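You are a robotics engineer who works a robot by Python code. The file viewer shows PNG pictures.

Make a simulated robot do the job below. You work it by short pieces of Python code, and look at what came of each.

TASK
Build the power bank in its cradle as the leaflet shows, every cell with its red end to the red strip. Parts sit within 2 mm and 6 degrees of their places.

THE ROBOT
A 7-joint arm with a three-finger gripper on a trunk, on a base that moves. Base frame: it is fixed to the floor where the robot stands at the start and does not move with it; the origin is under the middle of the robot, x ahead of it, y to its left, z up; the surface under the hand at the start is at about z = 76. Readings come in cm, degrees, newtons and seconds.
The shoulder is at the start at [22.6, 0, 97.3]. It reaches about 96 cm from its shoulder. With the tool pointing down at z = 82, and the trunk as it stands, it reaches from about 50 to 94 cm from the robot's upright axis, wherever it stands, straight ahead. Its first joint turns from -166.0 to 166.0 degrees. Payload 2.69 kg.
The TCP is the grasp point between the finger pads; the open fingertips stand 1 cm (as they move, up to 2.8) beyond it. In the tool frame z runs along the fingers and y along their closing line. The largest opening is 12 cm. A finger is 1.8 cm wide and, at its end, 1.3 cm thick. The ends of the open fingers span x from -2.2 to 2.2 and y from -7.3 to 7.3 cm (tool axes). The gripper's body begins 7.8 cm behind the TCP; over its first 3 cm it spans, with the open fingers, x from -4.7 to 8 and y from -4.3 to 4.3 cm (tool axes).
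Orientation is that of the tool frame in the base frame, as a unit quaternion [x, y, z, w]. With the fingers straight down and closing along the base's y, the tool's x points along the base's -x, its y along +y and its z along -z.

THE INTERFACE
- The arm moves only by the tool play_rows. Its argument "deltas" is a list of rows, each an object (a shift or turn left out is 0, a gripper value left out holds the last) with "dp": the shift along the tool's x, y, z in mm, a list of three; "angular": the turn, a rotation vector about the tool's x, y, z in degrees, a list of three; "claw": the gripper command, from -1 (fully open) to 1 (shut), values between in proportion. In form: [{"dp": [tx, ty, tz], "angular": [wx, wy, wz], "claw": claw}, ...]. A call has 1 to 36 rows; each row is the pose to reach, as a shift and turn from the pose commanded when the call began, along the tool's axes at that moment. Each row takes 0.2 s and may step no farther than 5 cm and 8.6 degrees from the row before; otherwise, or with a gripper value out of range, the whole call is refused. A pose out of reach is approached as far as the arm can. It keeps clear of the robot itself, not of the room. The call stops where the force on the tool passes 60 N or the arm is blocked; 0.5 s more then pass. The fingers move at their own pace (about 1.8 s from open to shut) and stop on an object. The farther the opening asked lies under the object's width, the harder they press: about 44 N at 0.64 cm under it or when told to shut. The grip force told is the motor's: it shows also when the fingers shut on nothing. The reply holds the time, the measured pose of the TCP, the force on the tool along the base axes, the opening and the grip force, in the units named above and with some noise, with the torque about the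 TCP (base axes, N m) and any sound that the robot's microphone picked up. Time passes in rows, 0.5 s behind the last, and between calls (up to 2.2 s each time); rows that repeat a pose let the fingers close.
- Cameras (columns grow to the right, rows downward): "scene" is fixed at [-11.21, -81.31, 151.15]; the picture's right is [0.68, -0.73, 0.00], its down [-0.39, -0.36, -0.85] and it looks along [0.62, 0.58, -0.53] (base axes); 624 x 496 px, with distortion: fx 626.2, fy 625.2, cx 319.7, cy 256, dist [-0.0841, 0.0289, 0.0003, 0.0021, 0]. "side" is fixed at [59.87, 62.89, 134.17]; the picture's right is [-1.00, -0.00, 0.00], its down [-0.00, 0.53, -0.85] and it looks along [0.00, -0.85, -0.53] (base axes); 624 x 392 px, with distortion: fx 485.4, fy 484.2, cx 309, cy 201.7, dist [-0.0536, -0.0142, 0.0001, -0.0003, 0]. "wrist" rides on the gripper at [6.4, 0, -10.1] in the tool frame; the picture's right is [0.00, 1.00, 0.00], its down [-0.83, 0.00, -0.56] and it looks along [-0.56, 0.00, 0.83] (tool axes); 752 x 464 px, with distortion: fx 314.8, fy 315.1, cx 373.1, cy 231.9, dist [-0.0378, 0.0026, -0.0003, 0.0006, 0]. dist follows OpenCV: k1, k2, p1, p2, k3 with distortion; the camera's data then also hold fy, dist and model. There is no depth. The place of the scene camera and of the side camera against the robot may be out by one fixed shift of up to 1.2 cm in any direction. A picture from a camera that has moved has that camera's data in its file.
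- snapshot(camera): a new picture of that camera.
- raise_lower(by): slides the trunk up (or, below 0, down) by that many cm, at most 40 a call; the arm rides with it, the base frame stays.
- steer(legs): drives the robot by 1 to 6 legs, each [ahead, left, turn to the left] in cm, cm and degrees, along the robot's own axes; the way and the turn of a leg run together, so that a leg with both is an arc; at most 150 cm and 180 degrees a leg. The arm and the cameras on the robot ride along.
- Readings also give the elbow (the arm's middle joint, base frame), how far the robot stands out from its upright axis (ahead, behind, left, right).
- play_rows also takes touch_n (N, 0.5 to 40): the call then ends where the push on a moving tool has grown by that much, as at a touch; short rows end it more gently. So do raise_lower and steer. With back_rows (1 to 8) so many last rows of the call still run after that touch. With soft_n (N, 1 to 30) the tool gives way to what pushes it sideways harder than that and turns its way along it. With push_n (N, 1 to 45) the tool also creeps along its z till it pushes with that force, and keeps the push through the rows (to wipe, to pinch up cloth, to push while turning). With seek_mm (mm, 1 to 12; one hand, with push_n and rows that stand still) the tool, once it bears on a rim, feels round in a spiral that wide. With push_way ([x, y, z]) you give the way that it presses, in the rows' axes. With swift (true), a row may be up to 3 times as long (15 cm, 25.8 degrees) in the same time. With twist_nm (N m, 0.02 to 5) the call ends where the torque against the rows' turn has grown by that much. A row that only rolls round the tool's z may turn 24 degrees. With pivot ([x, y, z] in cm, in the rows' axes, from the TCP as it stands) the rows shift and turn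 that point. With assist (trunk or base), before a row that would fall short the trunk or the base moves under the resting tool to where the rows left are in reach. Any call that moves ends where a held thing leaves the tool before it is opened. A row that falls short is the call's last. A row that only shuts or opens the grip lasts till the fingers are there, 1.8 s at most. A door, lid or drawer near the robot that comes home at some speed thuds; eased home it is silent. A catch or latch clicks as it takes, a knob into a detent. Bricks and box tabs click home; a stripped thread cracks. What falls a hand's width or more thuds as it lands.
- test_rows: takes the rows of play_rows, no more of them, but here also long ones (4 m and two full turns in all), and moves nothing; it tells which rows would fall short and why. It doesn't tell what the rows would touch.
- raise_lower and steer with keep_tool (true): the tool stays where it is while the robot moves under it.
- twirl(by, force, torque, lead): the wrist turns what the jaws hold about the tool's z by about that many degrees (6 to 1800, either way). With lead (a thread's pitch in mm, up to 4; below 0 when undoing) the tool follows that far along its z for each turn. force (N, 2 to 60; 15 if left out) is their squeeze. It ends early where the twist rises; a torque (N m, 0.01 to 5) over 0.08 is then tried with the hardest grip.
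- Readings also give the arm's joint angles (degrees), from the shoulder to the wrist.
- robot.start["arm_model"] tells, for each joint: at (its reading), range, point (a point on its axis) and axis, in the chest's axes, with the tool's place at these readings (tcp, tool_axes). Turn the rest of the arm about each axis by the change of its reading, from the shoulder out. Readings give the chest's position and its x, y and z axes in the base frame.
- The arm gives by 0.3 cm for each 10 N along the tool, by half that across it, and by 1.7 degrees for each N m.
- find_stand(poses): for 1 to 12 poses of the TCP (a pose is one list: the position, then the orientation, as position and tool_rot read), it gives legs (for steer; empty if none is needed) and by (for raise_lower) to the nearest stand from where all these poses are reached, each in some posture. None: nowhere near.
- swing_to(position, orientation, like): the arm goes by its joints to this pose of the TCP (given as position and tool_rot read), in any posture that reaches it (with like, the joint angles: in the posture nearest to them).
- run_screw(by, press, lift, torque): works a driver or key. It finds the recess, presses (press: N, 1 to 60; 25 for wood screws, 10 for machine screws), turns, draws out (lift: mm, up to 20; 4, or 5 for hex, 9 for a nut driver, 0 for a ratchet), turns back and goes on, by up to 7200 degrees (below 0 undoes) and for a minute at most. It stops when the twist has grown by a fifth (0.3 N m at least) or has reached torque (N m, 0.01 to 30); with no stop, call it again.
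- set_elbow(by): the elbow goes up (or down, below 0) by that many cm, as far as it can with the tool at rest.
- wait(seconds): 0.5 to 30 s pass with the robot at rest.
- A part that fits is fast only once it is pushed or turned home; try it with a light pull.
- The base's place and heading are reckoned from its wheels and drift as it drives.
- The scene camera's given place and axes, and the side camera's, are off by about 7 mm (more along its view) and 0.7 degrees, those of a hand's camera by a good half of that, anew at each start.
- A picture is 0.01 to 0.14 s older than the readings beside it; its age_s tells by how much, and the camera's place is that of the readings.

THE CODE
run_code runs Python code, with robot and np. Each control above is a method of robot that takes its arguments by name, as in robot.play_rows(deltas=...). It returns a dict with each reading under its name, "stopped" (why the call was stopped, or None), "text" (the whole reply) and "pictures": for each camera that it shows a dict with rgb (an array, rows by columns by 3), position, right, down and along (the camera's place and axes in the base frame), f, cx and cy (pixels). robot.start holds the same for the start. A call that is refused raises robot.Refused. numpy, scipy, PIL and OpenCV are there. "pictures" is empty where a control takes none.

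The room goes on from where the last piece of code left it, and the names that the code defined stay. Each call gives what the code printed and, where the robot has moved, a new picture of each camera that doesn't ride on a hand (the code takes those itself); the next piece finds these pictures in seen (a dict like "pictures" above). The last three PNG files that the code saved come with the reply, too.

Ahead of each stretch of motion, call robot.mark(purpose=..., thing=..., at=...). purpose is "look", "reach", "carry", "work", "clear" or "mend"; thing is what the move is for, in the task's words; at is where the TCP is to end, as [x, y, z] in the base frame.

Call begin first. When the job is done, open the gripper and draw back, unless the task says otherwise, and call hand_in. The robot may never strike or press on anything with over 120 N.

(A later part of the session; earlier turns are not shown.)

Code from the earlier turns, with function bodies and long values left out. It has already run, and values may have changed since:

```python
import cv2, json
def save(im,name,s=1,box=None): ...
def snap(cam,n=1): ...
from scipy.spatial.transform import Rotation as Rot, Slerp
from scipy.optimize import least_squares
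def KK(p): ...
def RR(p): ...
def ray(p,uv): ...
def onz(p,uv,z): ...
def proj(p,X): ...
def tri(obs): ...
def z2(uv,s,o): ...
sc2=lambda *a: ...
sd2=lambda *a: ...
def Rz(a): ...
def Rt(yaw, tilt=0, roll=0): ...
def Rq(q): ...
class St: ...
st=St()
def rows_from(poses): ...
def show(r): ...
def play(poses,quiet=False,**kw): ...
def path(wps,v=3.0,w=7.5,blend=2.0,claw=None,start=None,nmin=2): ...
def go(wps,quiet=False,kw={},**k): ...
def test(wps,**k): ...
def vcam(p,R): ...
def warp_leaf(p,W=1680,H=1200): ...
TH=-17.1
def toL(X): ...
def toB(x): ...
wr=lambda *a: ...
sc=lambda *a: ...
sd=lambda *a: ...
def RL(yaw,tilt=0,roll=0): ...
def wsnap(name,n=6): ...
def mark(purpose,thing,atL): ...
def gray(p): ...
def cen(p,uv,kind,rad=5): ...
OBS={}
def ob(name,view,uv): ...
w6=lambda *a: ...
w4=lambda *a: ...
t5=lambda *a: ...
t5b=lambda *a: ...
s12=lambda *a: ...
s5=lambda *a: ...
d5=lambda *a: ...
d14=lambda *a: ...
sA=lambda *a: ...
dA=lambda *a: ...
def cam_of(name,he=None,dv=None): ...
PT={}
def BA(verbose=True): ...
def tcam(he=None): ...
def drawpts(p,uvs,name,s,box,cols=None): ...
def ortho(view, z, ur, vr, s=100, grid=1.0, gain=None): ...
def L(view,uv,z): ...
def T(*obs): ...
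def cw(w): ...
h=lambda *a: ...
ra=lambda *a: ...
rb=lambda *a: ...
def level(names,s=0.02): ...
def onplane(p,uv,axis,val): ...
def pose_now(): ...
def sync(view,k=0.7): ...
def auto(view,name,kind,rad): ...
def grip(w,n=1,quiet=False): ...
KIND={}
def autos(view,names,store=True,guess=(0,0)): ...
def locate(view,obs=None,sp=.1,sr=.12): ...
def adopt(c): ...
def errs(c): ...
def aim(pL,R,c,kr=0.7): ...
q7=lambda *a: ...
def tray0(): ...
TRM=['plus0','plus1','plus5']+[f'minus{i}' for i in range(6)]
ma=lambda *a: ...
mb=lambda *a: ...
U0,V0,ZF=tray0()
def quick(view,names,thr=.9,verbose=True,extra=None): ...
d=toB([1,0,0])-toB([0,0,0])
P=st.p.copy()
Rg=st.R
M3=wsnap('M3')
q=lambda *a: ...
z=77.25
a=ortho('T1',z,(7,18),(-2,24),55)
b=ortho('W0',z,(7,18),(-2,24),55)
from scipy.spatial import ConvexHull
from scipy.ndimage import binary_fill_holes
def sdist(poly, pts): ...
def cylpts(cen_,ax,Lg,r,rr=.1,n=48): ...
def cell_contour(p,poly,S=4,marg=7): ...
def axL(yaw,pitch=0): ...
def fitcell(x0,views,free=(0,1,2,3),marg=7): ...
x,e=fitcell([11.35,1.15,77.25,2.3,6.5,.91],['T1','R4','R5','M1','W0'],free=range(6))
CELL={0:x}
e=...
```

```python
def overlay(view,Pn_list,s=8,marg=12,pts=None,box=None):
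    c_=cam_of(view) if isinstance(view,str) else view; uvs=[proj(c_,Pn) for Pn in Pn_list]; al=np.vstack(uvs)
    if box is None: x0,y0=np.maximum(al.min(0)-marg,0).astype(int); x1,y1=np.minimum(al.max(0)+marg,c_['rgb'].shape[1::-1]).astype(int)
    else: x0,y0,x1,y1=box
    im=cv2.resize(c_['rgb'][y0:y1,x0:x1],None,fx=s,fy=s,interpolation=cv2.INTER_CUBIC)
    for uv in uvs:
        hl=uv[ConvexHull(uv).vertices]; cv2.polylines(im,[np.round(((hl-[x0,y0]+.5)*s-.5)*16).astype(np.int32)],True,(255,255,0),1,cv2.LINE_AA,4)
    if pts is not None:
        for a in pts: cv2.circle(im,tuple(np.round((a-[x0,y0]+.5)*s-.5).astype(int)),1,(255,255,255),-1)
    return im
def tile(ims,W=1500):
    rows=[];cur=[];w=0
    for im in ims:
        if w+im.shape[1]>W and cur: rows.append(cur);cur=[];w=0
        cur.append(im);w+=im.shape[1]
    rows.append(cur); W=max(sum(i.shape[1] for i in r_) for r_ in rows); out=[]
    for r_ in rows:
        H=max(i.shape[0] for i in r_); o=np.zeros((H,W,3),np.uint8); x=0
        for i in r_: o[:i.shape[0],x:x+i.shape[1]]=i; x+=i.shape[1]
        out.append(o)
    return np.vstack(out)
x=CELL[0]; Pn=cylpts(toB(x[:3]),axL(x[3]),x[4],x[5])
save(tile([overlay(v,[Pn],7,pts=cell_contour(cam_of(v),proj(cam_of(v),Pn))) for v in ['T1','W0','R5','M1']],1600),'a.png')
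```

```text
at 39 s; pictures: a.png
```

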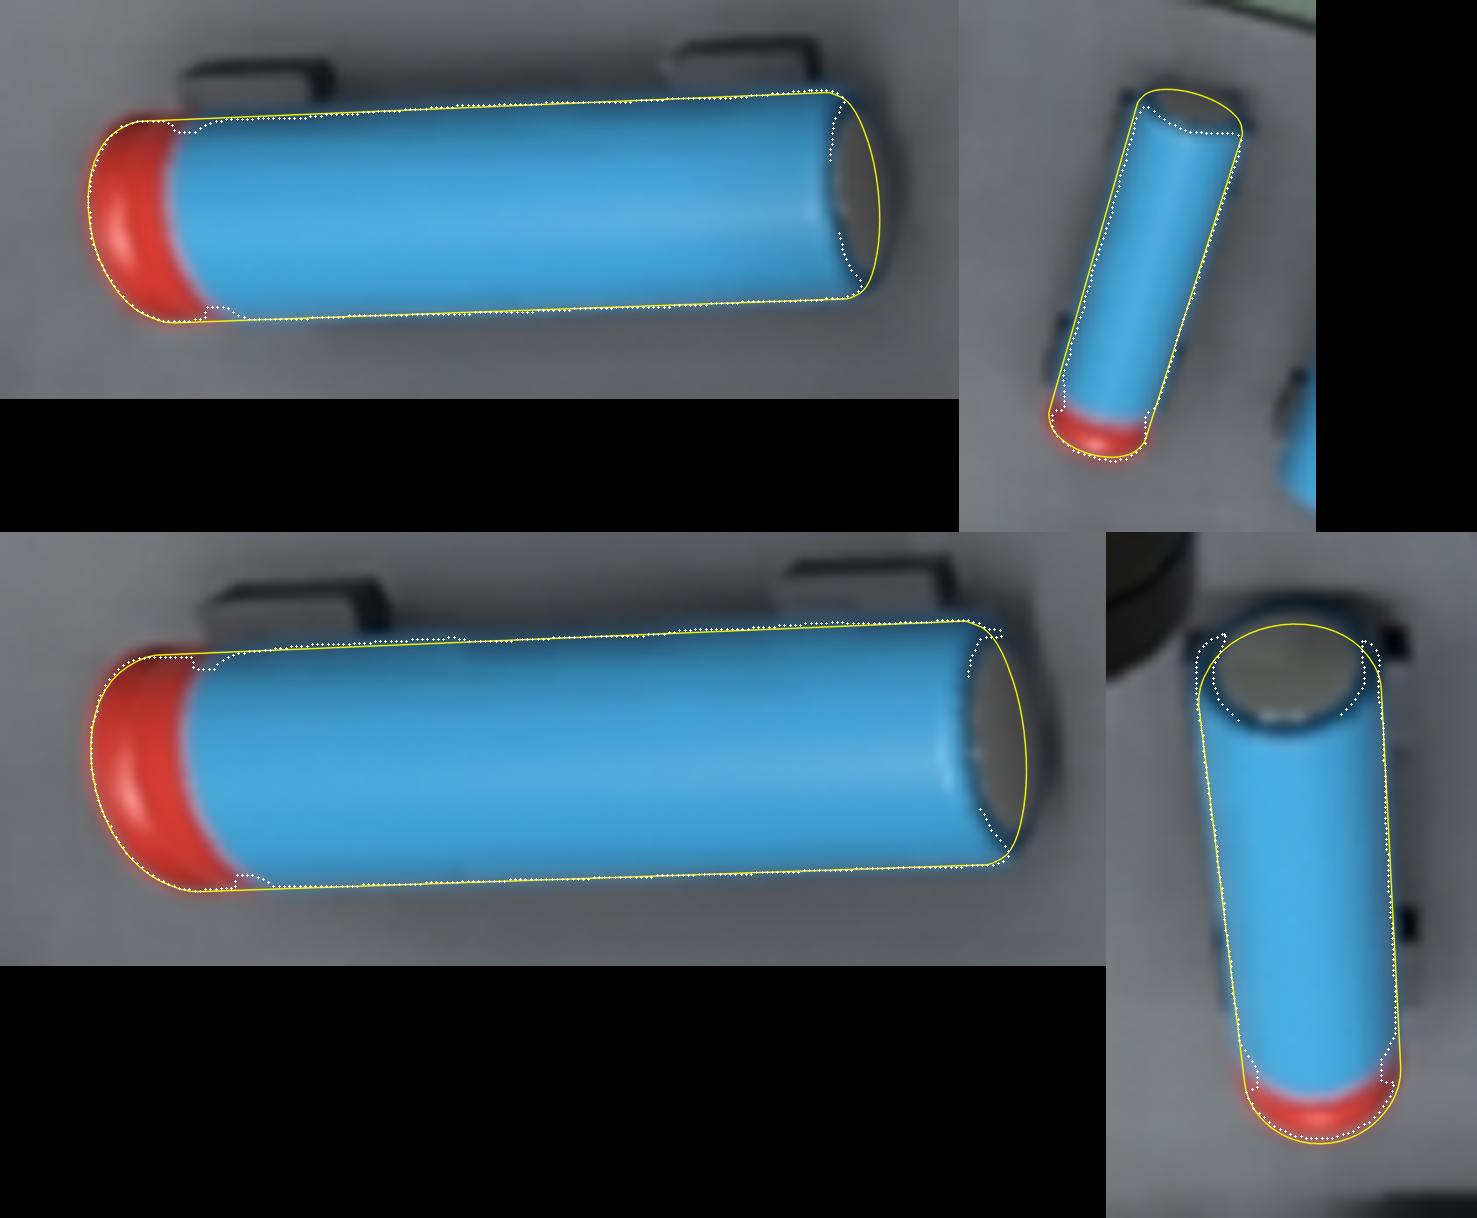

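```python
def box0(view,Pn,marg=12): return np.maximum(proj(cam_of(view),Pn).min(0)-marg,0).astype(int)
o=[('T1',z2((863,197),7,box0('T1',Pn))),('W0',z2((1193-959,109),7,box0('W0',Pn))),('R5',z2((1005,742-532),7,box0('R5',Pn))),('M1',z2((1290-1106,672-532),7,box0('M1',Pn)))]
print(T(*o))
X,_=T(*o); x=np.array([X[0]+3.24,X[1]+.135,X[2],2.35,6.48,.91]); Pn2=cylpts(toB(x[:3]),axL(x[3]),x[4],x[5],rr=.12); print(x)
save(tile([overlay(v,[Pn2],7) for v in ['T1','W0','R5','M1']],1600),'a.png')
```

```text
(array([ 8.2 ,  1.04, 77.2 ]), np.float64(0.3))
[11.44   1.175 77.2    2.35   6.48   0.91 ]
at 39 s; pictures: a.png
```

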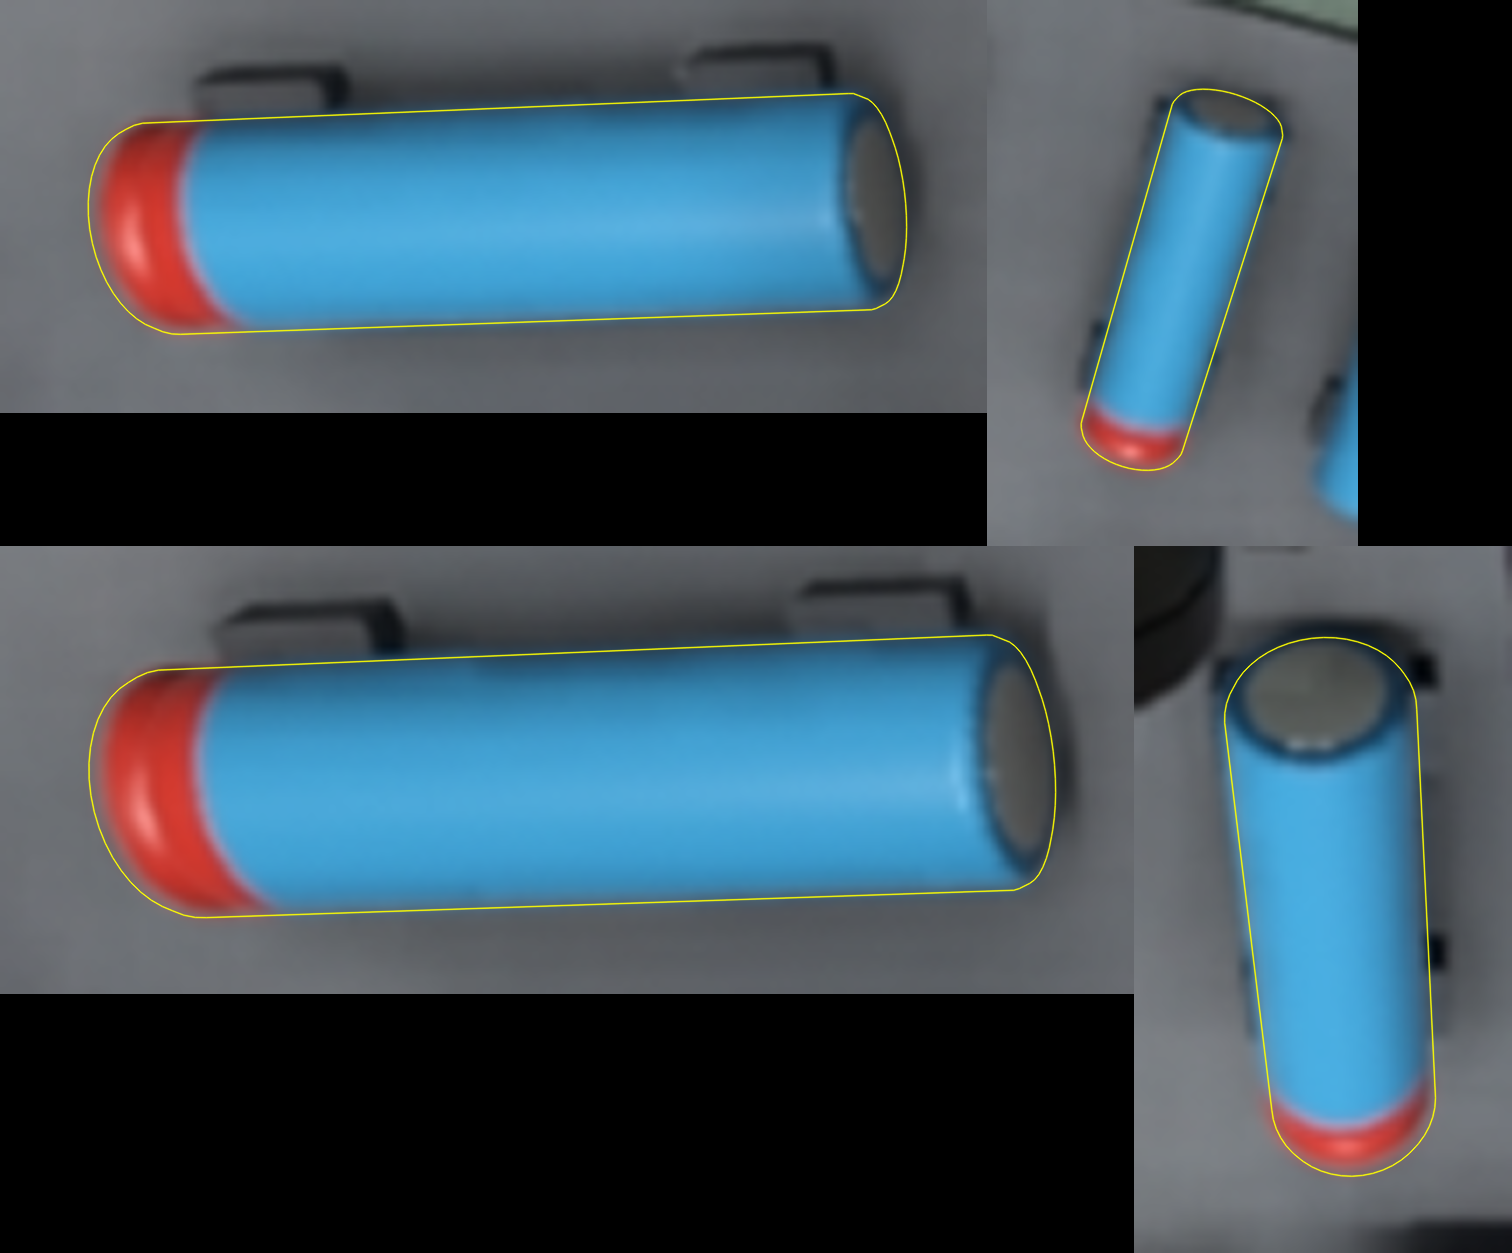

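```python
def cellpos(i): return np.array([11.45-.172*i,1.17+4.2*i,77.2])
TIP=2.77; DG=.30
def withclaw(ps,f):
    return [(p,R,f(i,toL(p))) for i,(p,R,c_) in enumerate(ps)]
p0=toL(st.p); g=cellpos(0)+[0,0,TIP-DG]
mark('reach','cell',g)
ps=path([(toB(p0+[-.5,0,.6]),st.R),(toB(p0+[-.5,0,3.2]),RL(0)),(toB(g+[0,0,3.6]),RL(2.35)),(toB(g+[0,0,1]),RL(2.35)),(toB(g),RL(2.35))],v=1.8,blend=1.0)
ps=withclaw(ps,lambda i,p:cw(3.0) if (p[2]>81.3 or p[0]>5) else None)
r=play(ps)
C1=wsnap('C1'); save(C1,'w.png',2)
```

```text
t 41.6 p [65.3, -21.34, 79.76] F [-0.8, 0.2, 0.1] T [-0.01, -0.01, 0.05] w 3.0 gf 0.0 stop None
   > joints allow a turn about the tool's z of: [50.0, -290.0]
   err [0.032 0.058 0.09 ] [ 0.128  0.099 -0.068] j [-27.5, 93.9, 83.8, 107.6, 84.2, 95.0, 114.4]
at 42 s; pictures: scene, side, w.png
```

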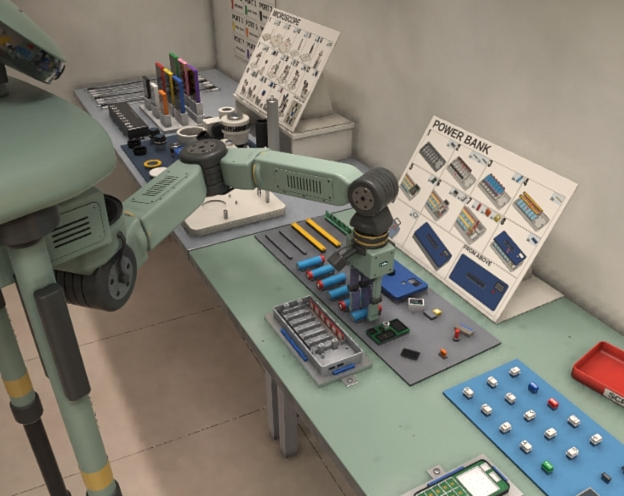

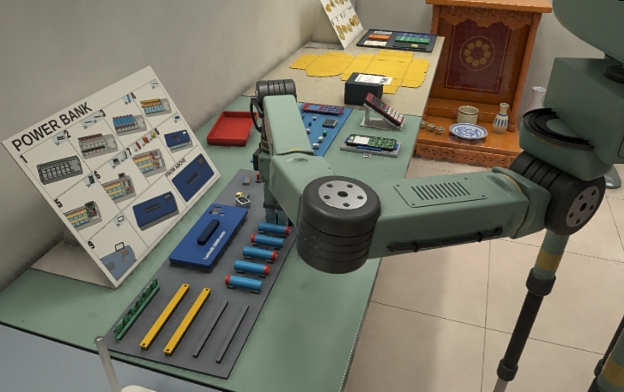

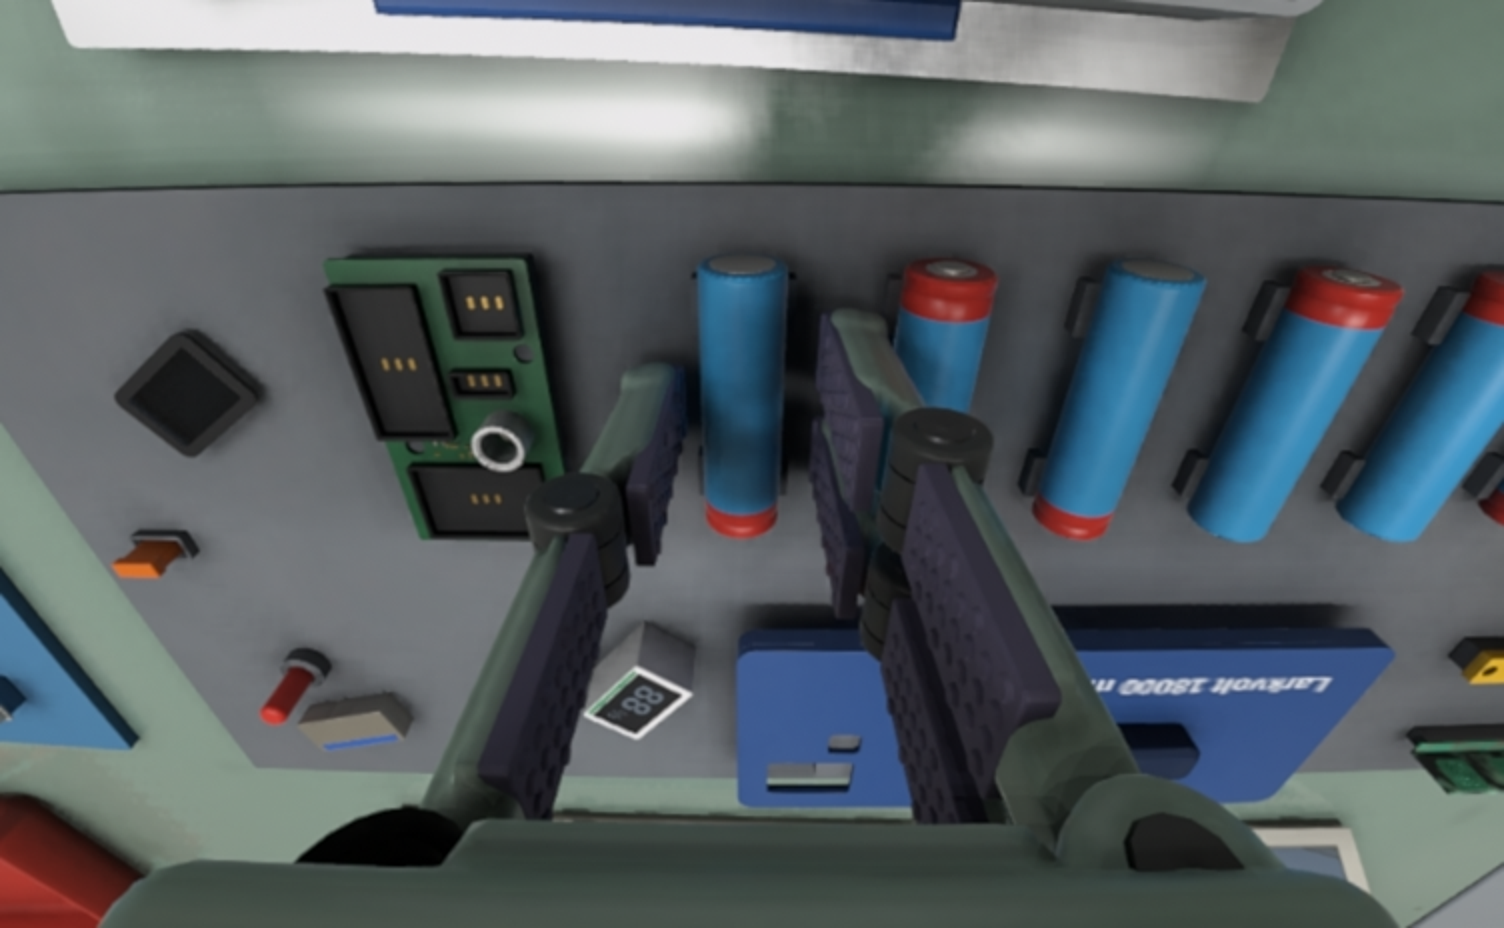

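```python
GOLD=['gDisp','gUsb','gFuse','gLed']
ex={'tube':h(498,447),'dispB':h(637,667),'dispC':h(692,693),'dispD':h(636,739),'dispA':h(585,713),'plate1':h(72,47),'plate2':h(1263,101)}
c=quick('C1',GOLD,thr=1.5,extra=ex)
def intool(c,XL): return c['tR'].T@(toB(XL)-c['tp'])
print(intool(c,cellpos(0)))
save(tile([overlay('C1',[cylpts(toB(cellpos(i)+[-.075*s,0,0]),axL(2.35),6.35,.91,.12)],6) for i,s in enumerate([1,-1,1,-1,-1])],1600),'a.png')
```

```text
locate C1 ['gDisp', 'gUsb', 'gFuse', 'gLed', 'dispD', 'plate1', 'plate2'] d [ 0.164  0.152 -0.016] max 1.0 TCP [11.394  1.662 79.564] rel [11.96  -0.266 79.564] rot [-1.314  0.231 -0.418] cmd [11.45  1.17 79.67]
[-0.05  -0.439  2.374]
at 42 s; pictures: none, as the robot has not moved
```

```python
c0=cam_of('C1',None,np.zeros(6)); print(toL(c0['tp']),Rot.from_matrix(c0['tR']@st.R.T).as_rotvec(degrees=True)@Rz(TH),C1['age_s'],C1['position'],C1['right'],C1['down'],C1['along'])
for k,u in {**C1['obs'],**ex}.items(): print(k,u,u-proj(c0,PT[k]))
p=robot.snapshot(camera='wrist')['pictures']['wrist']; print(p['position'],p['right'],p['along'])
drawpts(C1,[proj(c0,PT[k]) for k in list(ex)+GOLD],'b.png',3.5,(20,0,420,400))
```

```text
[11.283  1.468 79.579] [ 0.065  0.194 -0.135] 0.025 [ 59.18 -19.5   89.89] [0.253 0.967 0.002] [ 0.805 -0.212  0.554] [ 0.536 -0.139 -0.833]
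gDisp [236.813 249.041] [-2.358 -3.094]
gUsb [192.278 181.684] [-2.415 -3.528]
gFuse [235.261 190.022] [-2.6   -3.393]
gLed [234.857 150.97 ] [-2.701 -3.562]
dispD [317.75 369.25] [-0.612 -1.507]
plate1 [35.75 23.25] [ 3.15  -0.602]
plate2 [631.25  50.25] [ 2.234 -4.452]
tube [248.75 223.25] [ 2.433 -4.31 ]
dispB [318.25 333.25] [ 3.344 -1.735]
dispC [345.75 346.25] [ 1.732 -2.533]
dispA [292.25 356.25] [ 2.61  -3.211]
[ 59.18 -19.5   89.89] [0.253 0.967 0.002] [ 0.536 -0.139 -0.833]
at 42 s; pictures: b.png
```

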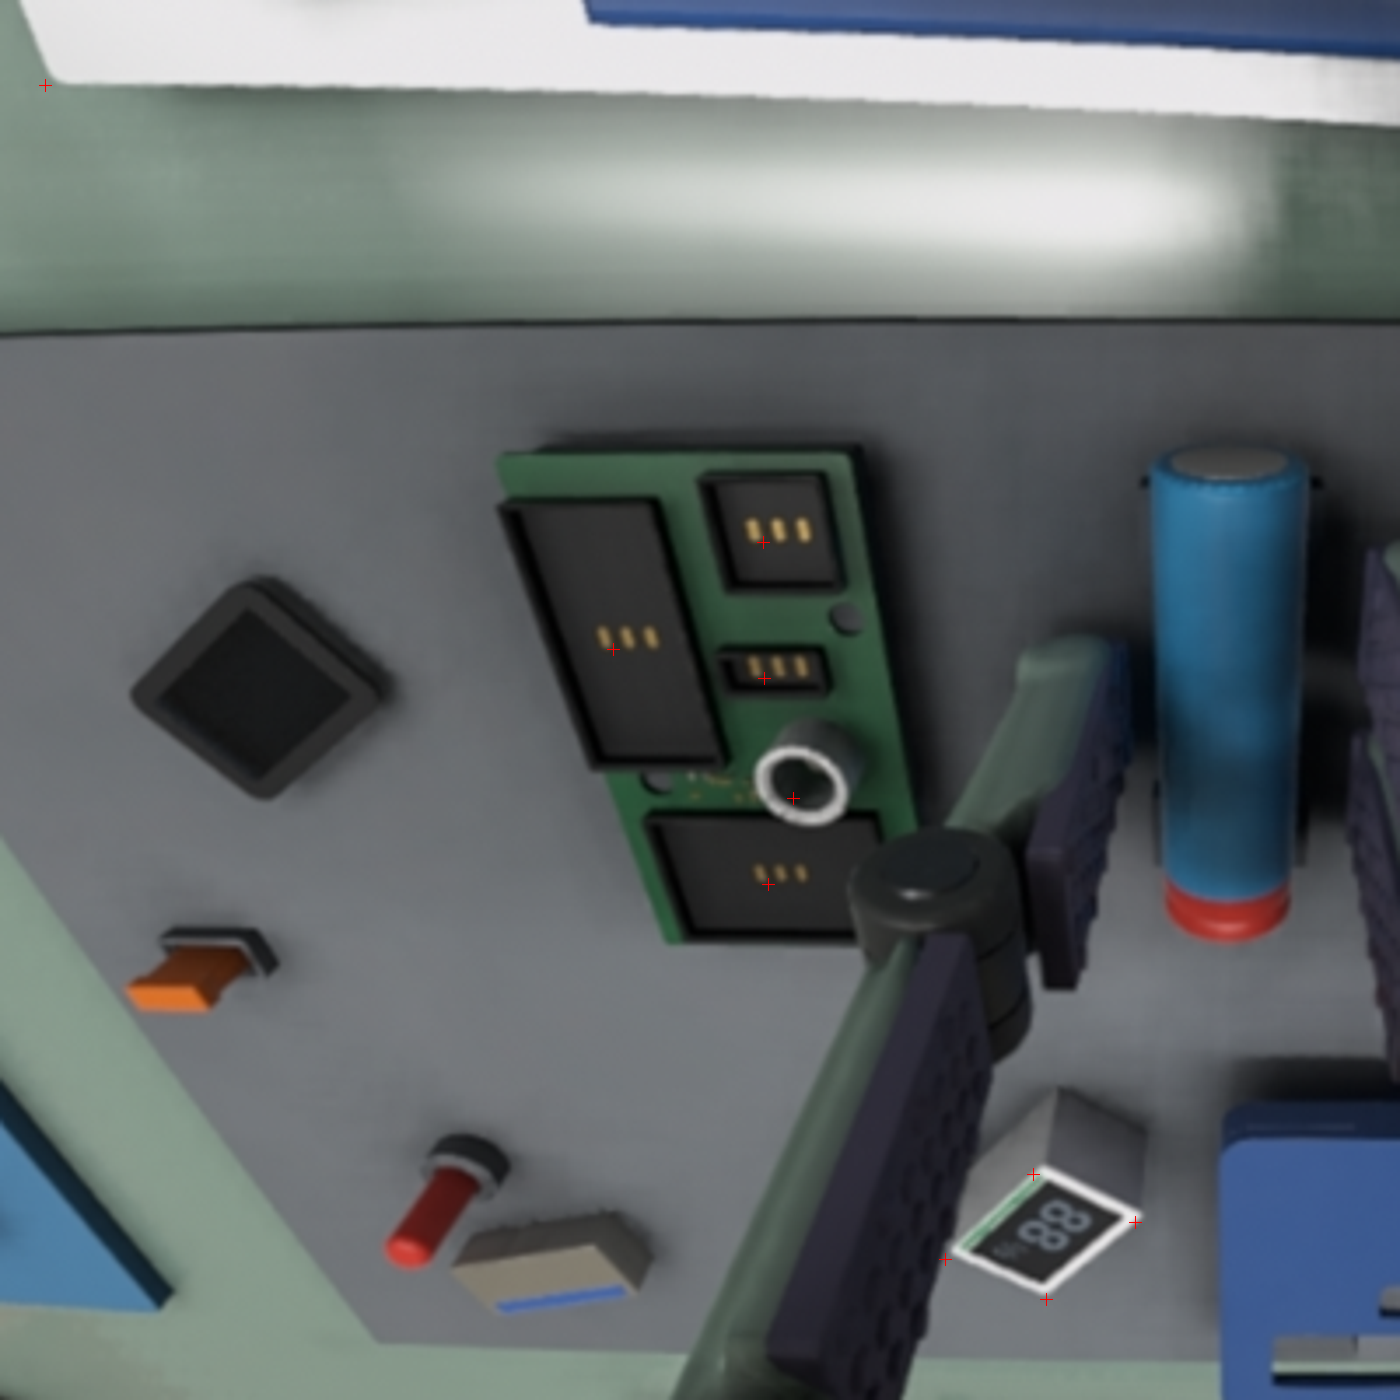

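```python
for k in GOLD: KIND[k]=('gold',.55)
ex={'tube':h(498,448),'plate2':h(1263,101),'plate1':h(70,47),'btn':z2((408,1249),3.5,(20,0)),'dispC':z2((1143,1216),3.5,(20,0))}
c=quick('C1',GOLD,thr=2.5,extra=ex)
for k,u in C1['obs'].items(): ob(k,'C1',u)
for k,a in dict(dispB=(1043,1164),dispA=(950,1249),dispD=(1044,1296),win=(259,690),pcbNL=(852,455)).items(): ob(k,'C1',z2(a,3.5,(20,0)))
OBS['pcbNL'].pop('W0',None)
BA(False); c=cam_of('C1'); U0,V0,ZF=tray0(); print(U0,V0,ZF,toL(c['tp']))
print(intool(c,cellpos(0)))
save(tile([overlay('C1',[cylpts(toB(cellpos(i)+[-.075*s,0,0]),axL(2.35),6.35,.91,.12)],5) for i,s in enumerate([1,-1,1,-1,-1])],1600),'c.png')
```

```text
locate C1 ['gDisp', 'gUsb', 'gFuse', 'gLed', 'tube', 'plate2', 'btn', 'dispC'] d [ 0.085 -0.171  0.122] max 1.1 TCP [11.415  1.329 79.701] rel [11.98  -0.599 79.701] rot [ 0.018  0.47  -0.128] cmd [11.45  1.17 79.67]
he [ 0.57  -0.045  0.243  0.379  0.017 -0.299] sd [0.025 0.028 0.031 0.08  0.074 0.098]
B1 [ 0.009  0.04   0.047  0.018 -0.027  0.019] rms 0.23 []
B2 [ 0.002  0.056  0.016  0.014 -0.008  0.028] rms 0.06 []
B4 [ 0.018 -0.004  0.051  0.012 -0.007 -0.02 ] rms 0.13 []
B5 [ 0.017  0.091 -0.013  0.025  0.003  0.03 ] rms 0.08 []
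B6 [-0.062  0.045 -0.029  0.014  0.027 -0.023] rms 0.07 []
C1 [ 0.081 -0.079  0.059 -0.028  0.031  0.028] rms 0.18 []
D [-0.247 -0.659 -0.27   0.197  0.334 -0.101] rms 0.17 []
M1 [-0.051 -0.066 -0.025 -0.003 -0.027 -0.02 ] rms 0.17 []
R1 [ 0.056 -0.049 -0.015 -0.011  0.002 -0.019] rms 0.14 []
R2 [-0.071 -0.039 -0.053 -0.021  0.024 -0.039] rms 0.15 []
R4 [ 0.067  0.01  -0.07  -0.044 -0.027 -0.006] rms 0.17 []
R5 [ 0.006  0.046 -0.011  0.024  0.007 -0.017] rms 0.05 []
R6 [-0.098  0.025  0.034  0.016  0.034  0.021] rms 0.17 []
S [ 0.072 -0.101 -0.757 -0.091 -0.137  0.576] rms 0.26 []
T1 [ 0.039 -0.046  0.004 -0.016 -0.015  0.003] rms 0.14 []
W0 [-0.014 -0.028  0.009 -0.024  0.011  0.017] rms 0.2 []
-0.5699335945211604 1.9502239291402652 76.89495952574049 [11.384  1.416 79.638]
[-0.066 -0.25   2.438]
at 42 s; pictures: c.png
```

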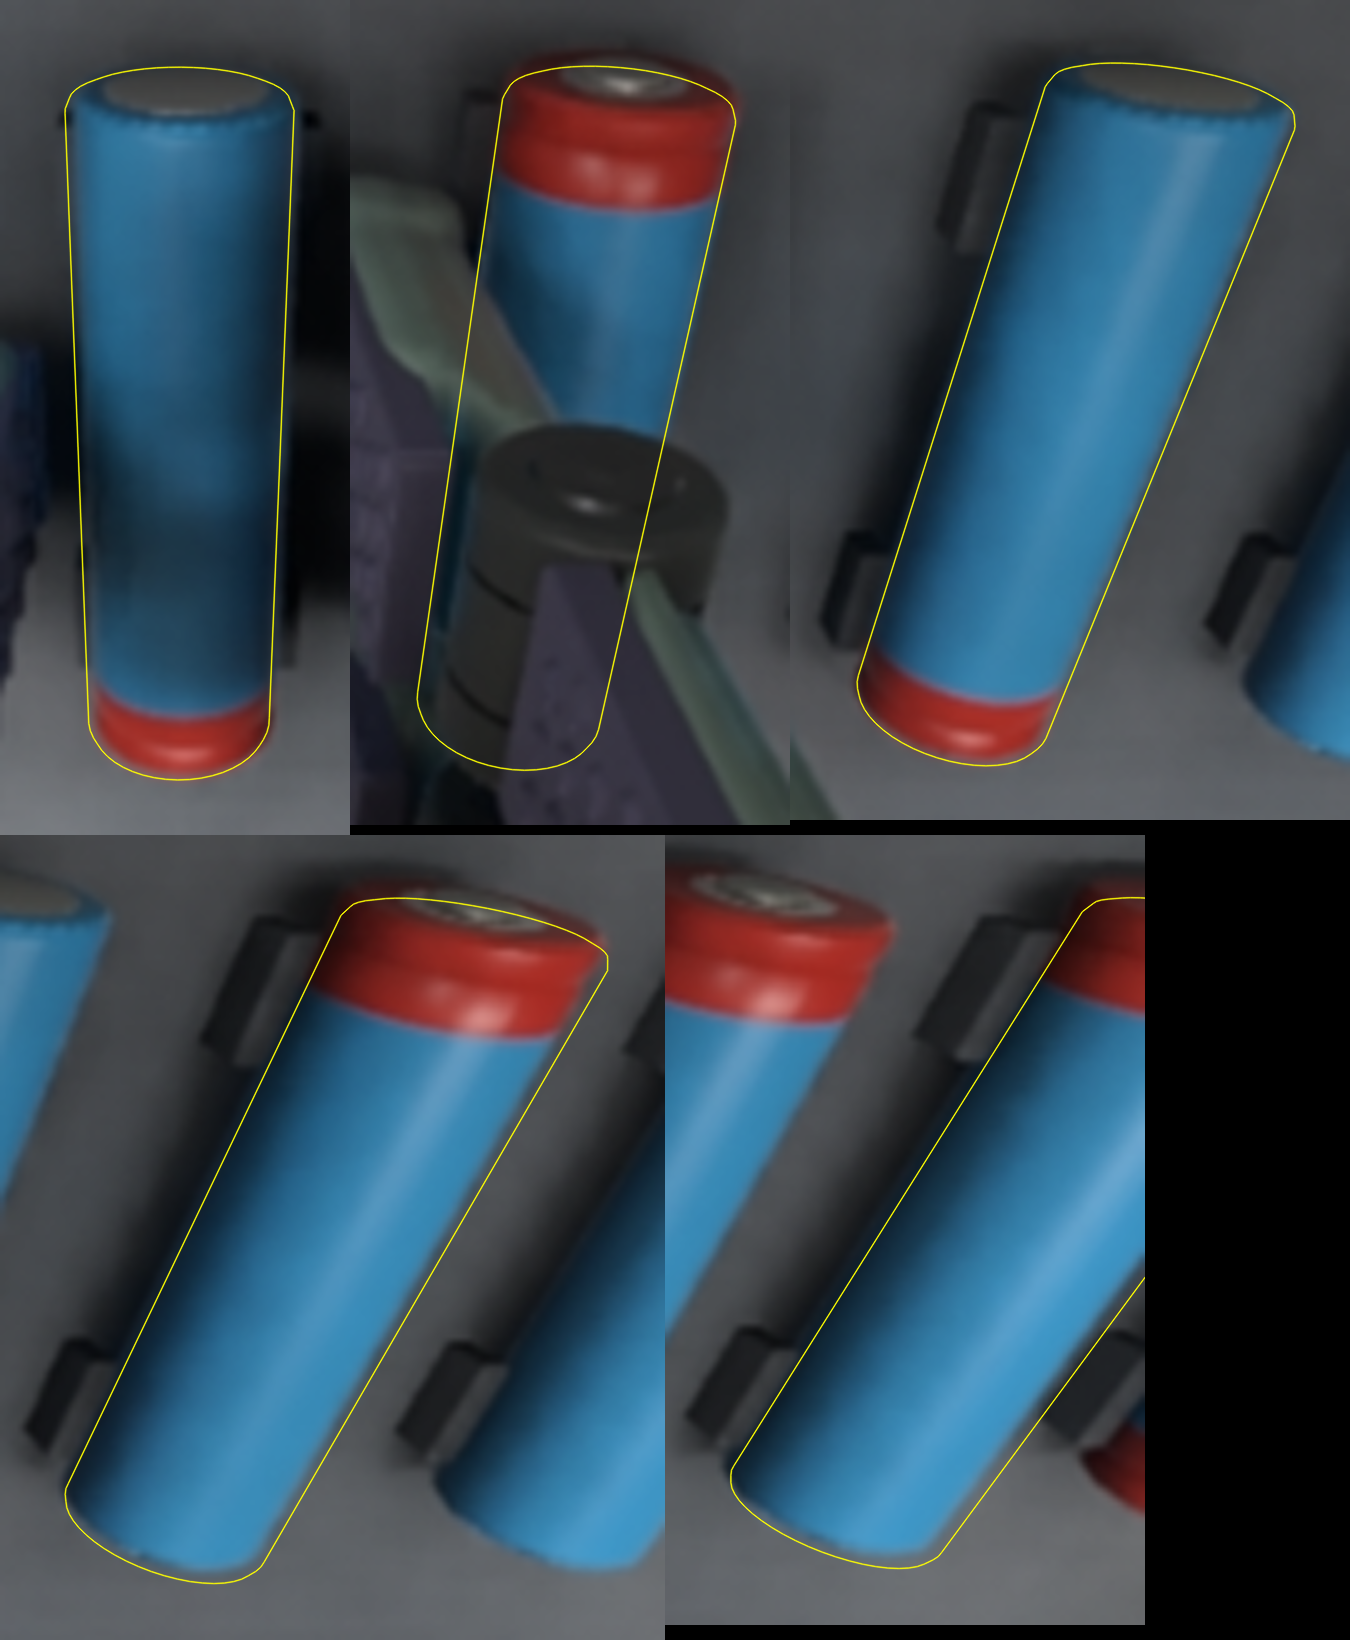

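```python
def cellpos(i): return np.array([11.38-.172*i,1.18+4.185*i,77.18])
g=cellpos(0)+[0,0,TIP-DG]
st.p=st.p+0.3*(c['tp']-st.p)
P,Rg=aim(g,RL(2.35),c)
r=play([(P,Rg,cw(2.4)),(P,Rg,cw(1.4)),(P,Rg,cw(1.4))])
C2=wsnap('C2'); c=quick('C2',GOLD); print(intool(c,cellpos(0)))
save(C2,'a.png',6,(310,110,440,290))
```

```text
t 42.9 p [65.42, -21.43, 79.79] F [2.2, 2.8, 2.3] T [0.04, 0.01, -0.03] w 1.83 gf 20.9 stop None
   > mean force: [1.66, 2.31, 2.06]
   > joints allow a turn about the tool's z of: [50.0, -290.0]
   err [0.222 0.117 0.118] [ 0.247 -0.232 -0.256] j [-27.4, 94.0, 83.7, 107.8, 84.6, 94.8, 114.0]
locate C2 ['gDisp', 'gUsb', 'gFuse', 'gLed'] d [ 0.079 -0.089  0.035] max 0.3 TCP [11.413  1.232 79.722] rel [11.983 -0.718 79.722] rot [ 0.22  -0.005 -0.18 ] cmd [11.426  1.008 79.672]
[ 0.042 -0.06   2.542]
at 43 s; pictures: scene, side, a.png
```

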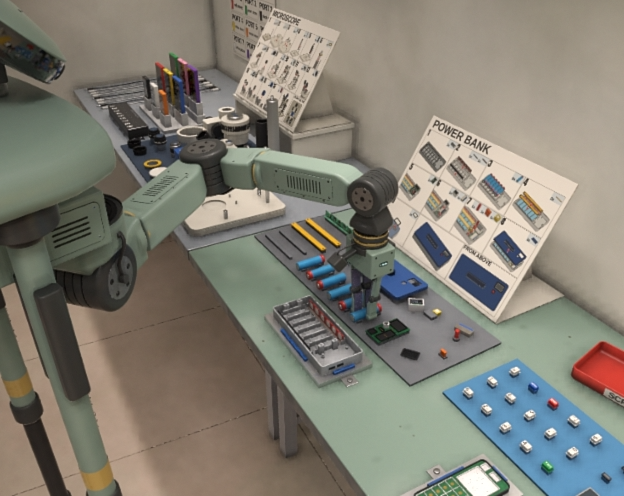

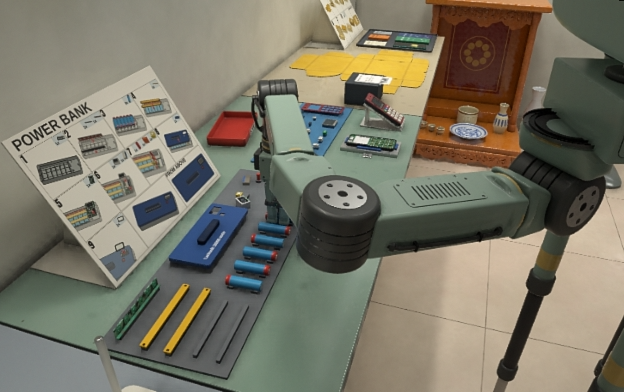

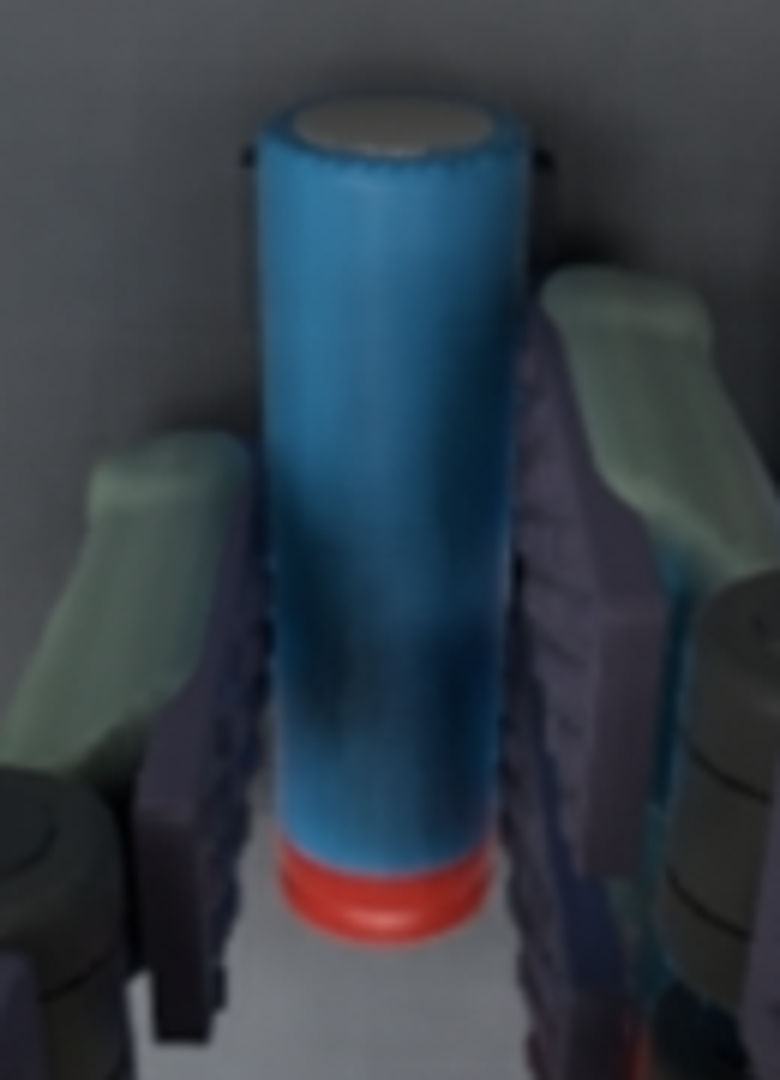

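```python
tc=tcam(); qc=lambda *a:z2(a,6,(310,110))
zc=2.54; E=onplane(tc,qc(392,124),2,zc); print('near end',E,'far top',onplane(tc,qc(385,946),2,zc-.82))
def bay(i): return V0+2.15*(i-2.5)
def cell_pose(i,zcen,yaw,roll,E,uend):
    """TCP so that the near end's centre is at u=uend over bay i"""
    R=RL(yaw,0,roll); return toB([uend,bay(i),zcen])-R@np.array([E[0],0,E[2]]),R
P,Rc=cell_pose(0,79.75,0,18,E,U0-3.23)
Pf,_=cell_pose(0,78.72,0,18,E,U0-3.23)
p0=toL(st.p); wp=[(toB(p0+[0,0,4.2]),st.R),(P+[0,0,1.6],Rc),(P,Rc)]
test(wp,v=1.8,blend=1.2)
mark('carry','cell',toL(Pf))
r=go(wp,v=1.8,blend=1.2)
C3=wsnap('C3'); c=quick('C3',[f'plus{i}' for i in range(6)]+[f'minus{i}' for i in range(6)]); save(C3,'w.png',2); save(C3,'a.png',6,(310,110,440,290))
```

```text
near end [ 3.245 -0.037  2.54 ] far top [-3.125 -0.013  1.72 ]
12 every row is in reach
t 45.8 p [52.8, -21.49, 82.22] F [-0.6, 1.0, -0.7] T [-0.05, -0.02, -0.03] w 1.83 gf 21.4 stop None
   > joints allow a turn about the tool's z of: [70.0, -290.0]
   err [0.127 0.02  0.054] [ 0.221  0.145 -0.16 ] j [-39.6, 85.9, 74.4, 131.0, 78.1, 87.3, 104.9]
locate C3 ['plus3', 'plus4', 'plus5', 'minus1', 'minus2', 'minus3', 'minus4', 'minus5'] d [0.    0.078 0.039] max 0.2 TCP [-0.642 -2.496 82.243] rel [-0.072 -4.446 82.243] rot [ 0.147  0.132 -0.092] cmd [-0.555 -2.64  82.166]
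at 46 s; pictures: scene, side, w.png, a.png
```

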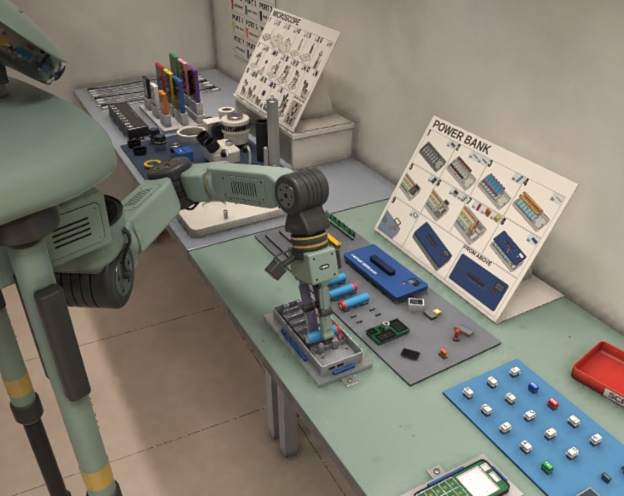

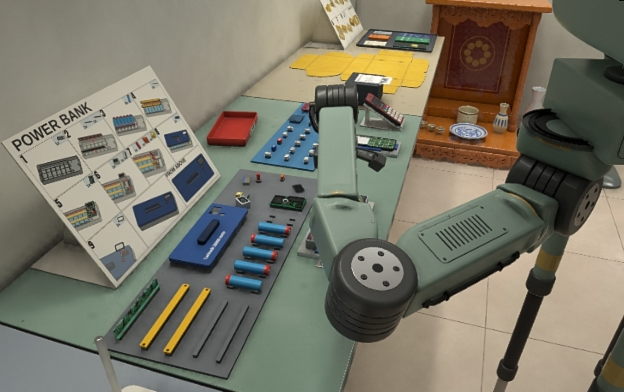

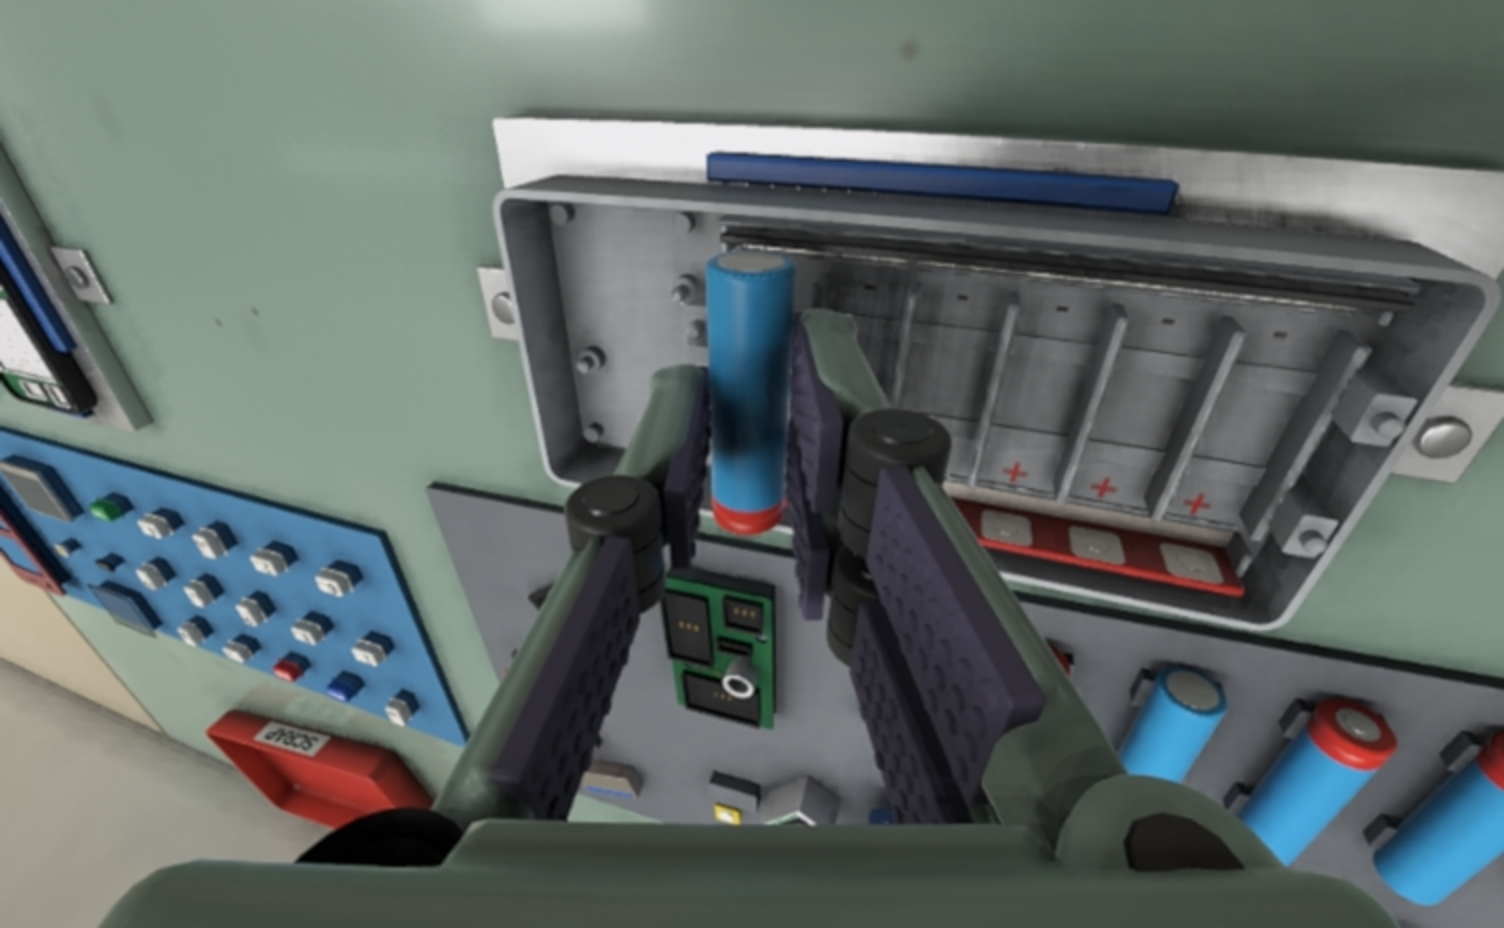

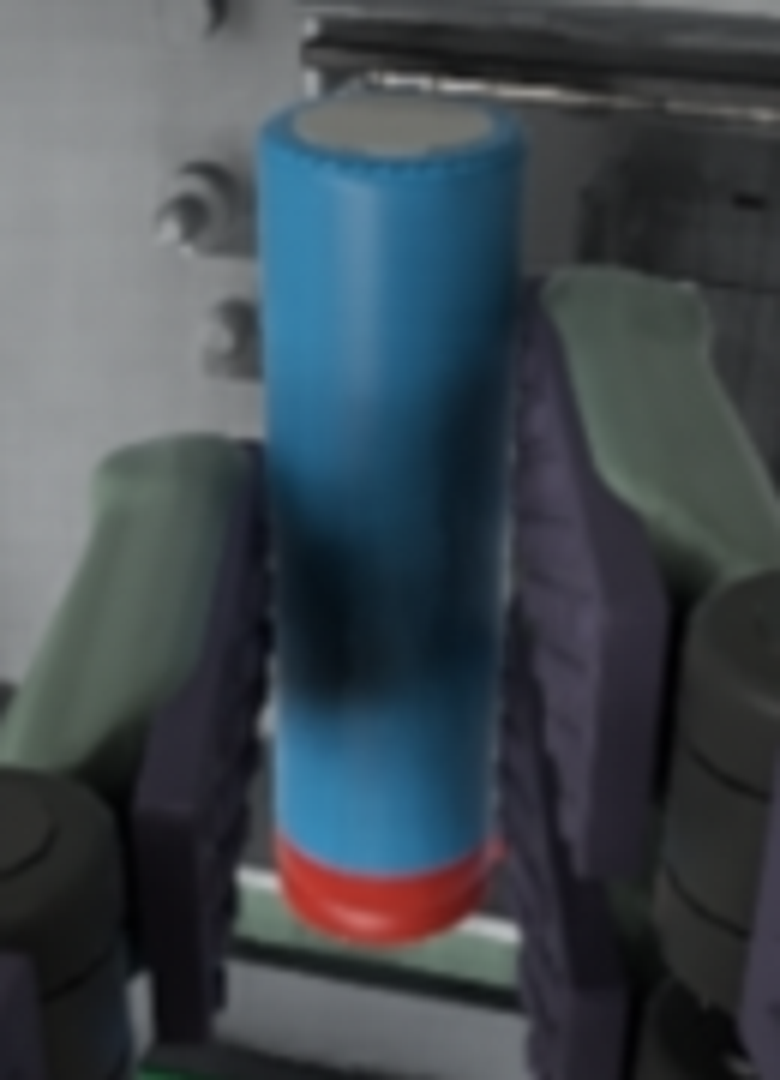

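```python
def cellends(c,E,Lg=6.42): return [toL(c['tp']+c['tR']@(E-[s,0,0]))-[U0,V0,0] for s in(0,Lg)]
print(cellends(c,E))
st.p=st.p+0.3*(c['tp']-st.p)
Pf,Rc=cell_pose(0,78.75,0,18,E,U0-3.20)
P,Rg=aim(toL(Pf),Rc,c)
r=play([(P+[0,0,z],Rg,None) for z in(.85,.6,.35,.15,0)],touch_n=3)
ALLM=[f'plus{i}' for i in range(6)]+[f'minus{i}' for i in range(6)]
C4=wsnap('C4'); c=quick('C4',ALLM); print(cellends(c,E)); save(C4,'a.png',6,(310,100,480,290))
```

```text
[array([-3.324, -5.255, 79.844]), array([ 3.096, -5.265, 79.829])]
t 47.3 p [52.73, -21.7, 81.45] F [0.5, 0.3, -0.1] T [-0.04, 0.0, 0.01] w 1.83 gf 20.6 stop stopped in row 5: the force on the tool changed by as much as was asked; the commanded pose now lies on the row's line, as far along as the tool got
   > joints allow a turn about the tool's z of: [60.0, -290.0]
   > stopped in row 5: the force on the tool changed by as much as was asked; the commanded pose now lies on the row's line, as far along as the tool got
   err [0. 0. 0.] [0. 0. 0.] j [-39.6, 85.2, 75.7, 131.3, 79.7, 86.4, 105.1]
locate C4 ['plus3', 'plus4', 'plus5', 'minus1', 'minus2', 'minus3', 'minus4', 'minus5'] d [0.132 0.007 0.057] max 0.4 TCP [-0.473 -2.701 81.334] rel [ 0.097 -4.652 81.334] rot [-0.041 -0.026 -0.041] cmd [-0.445 -2.805 81.45 ]
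[array([-3.137, -5.466, 78.913]), array([ 3.283, -5.48 , 78.947])]
at 47 s; pictures: scene, side, a.png
```

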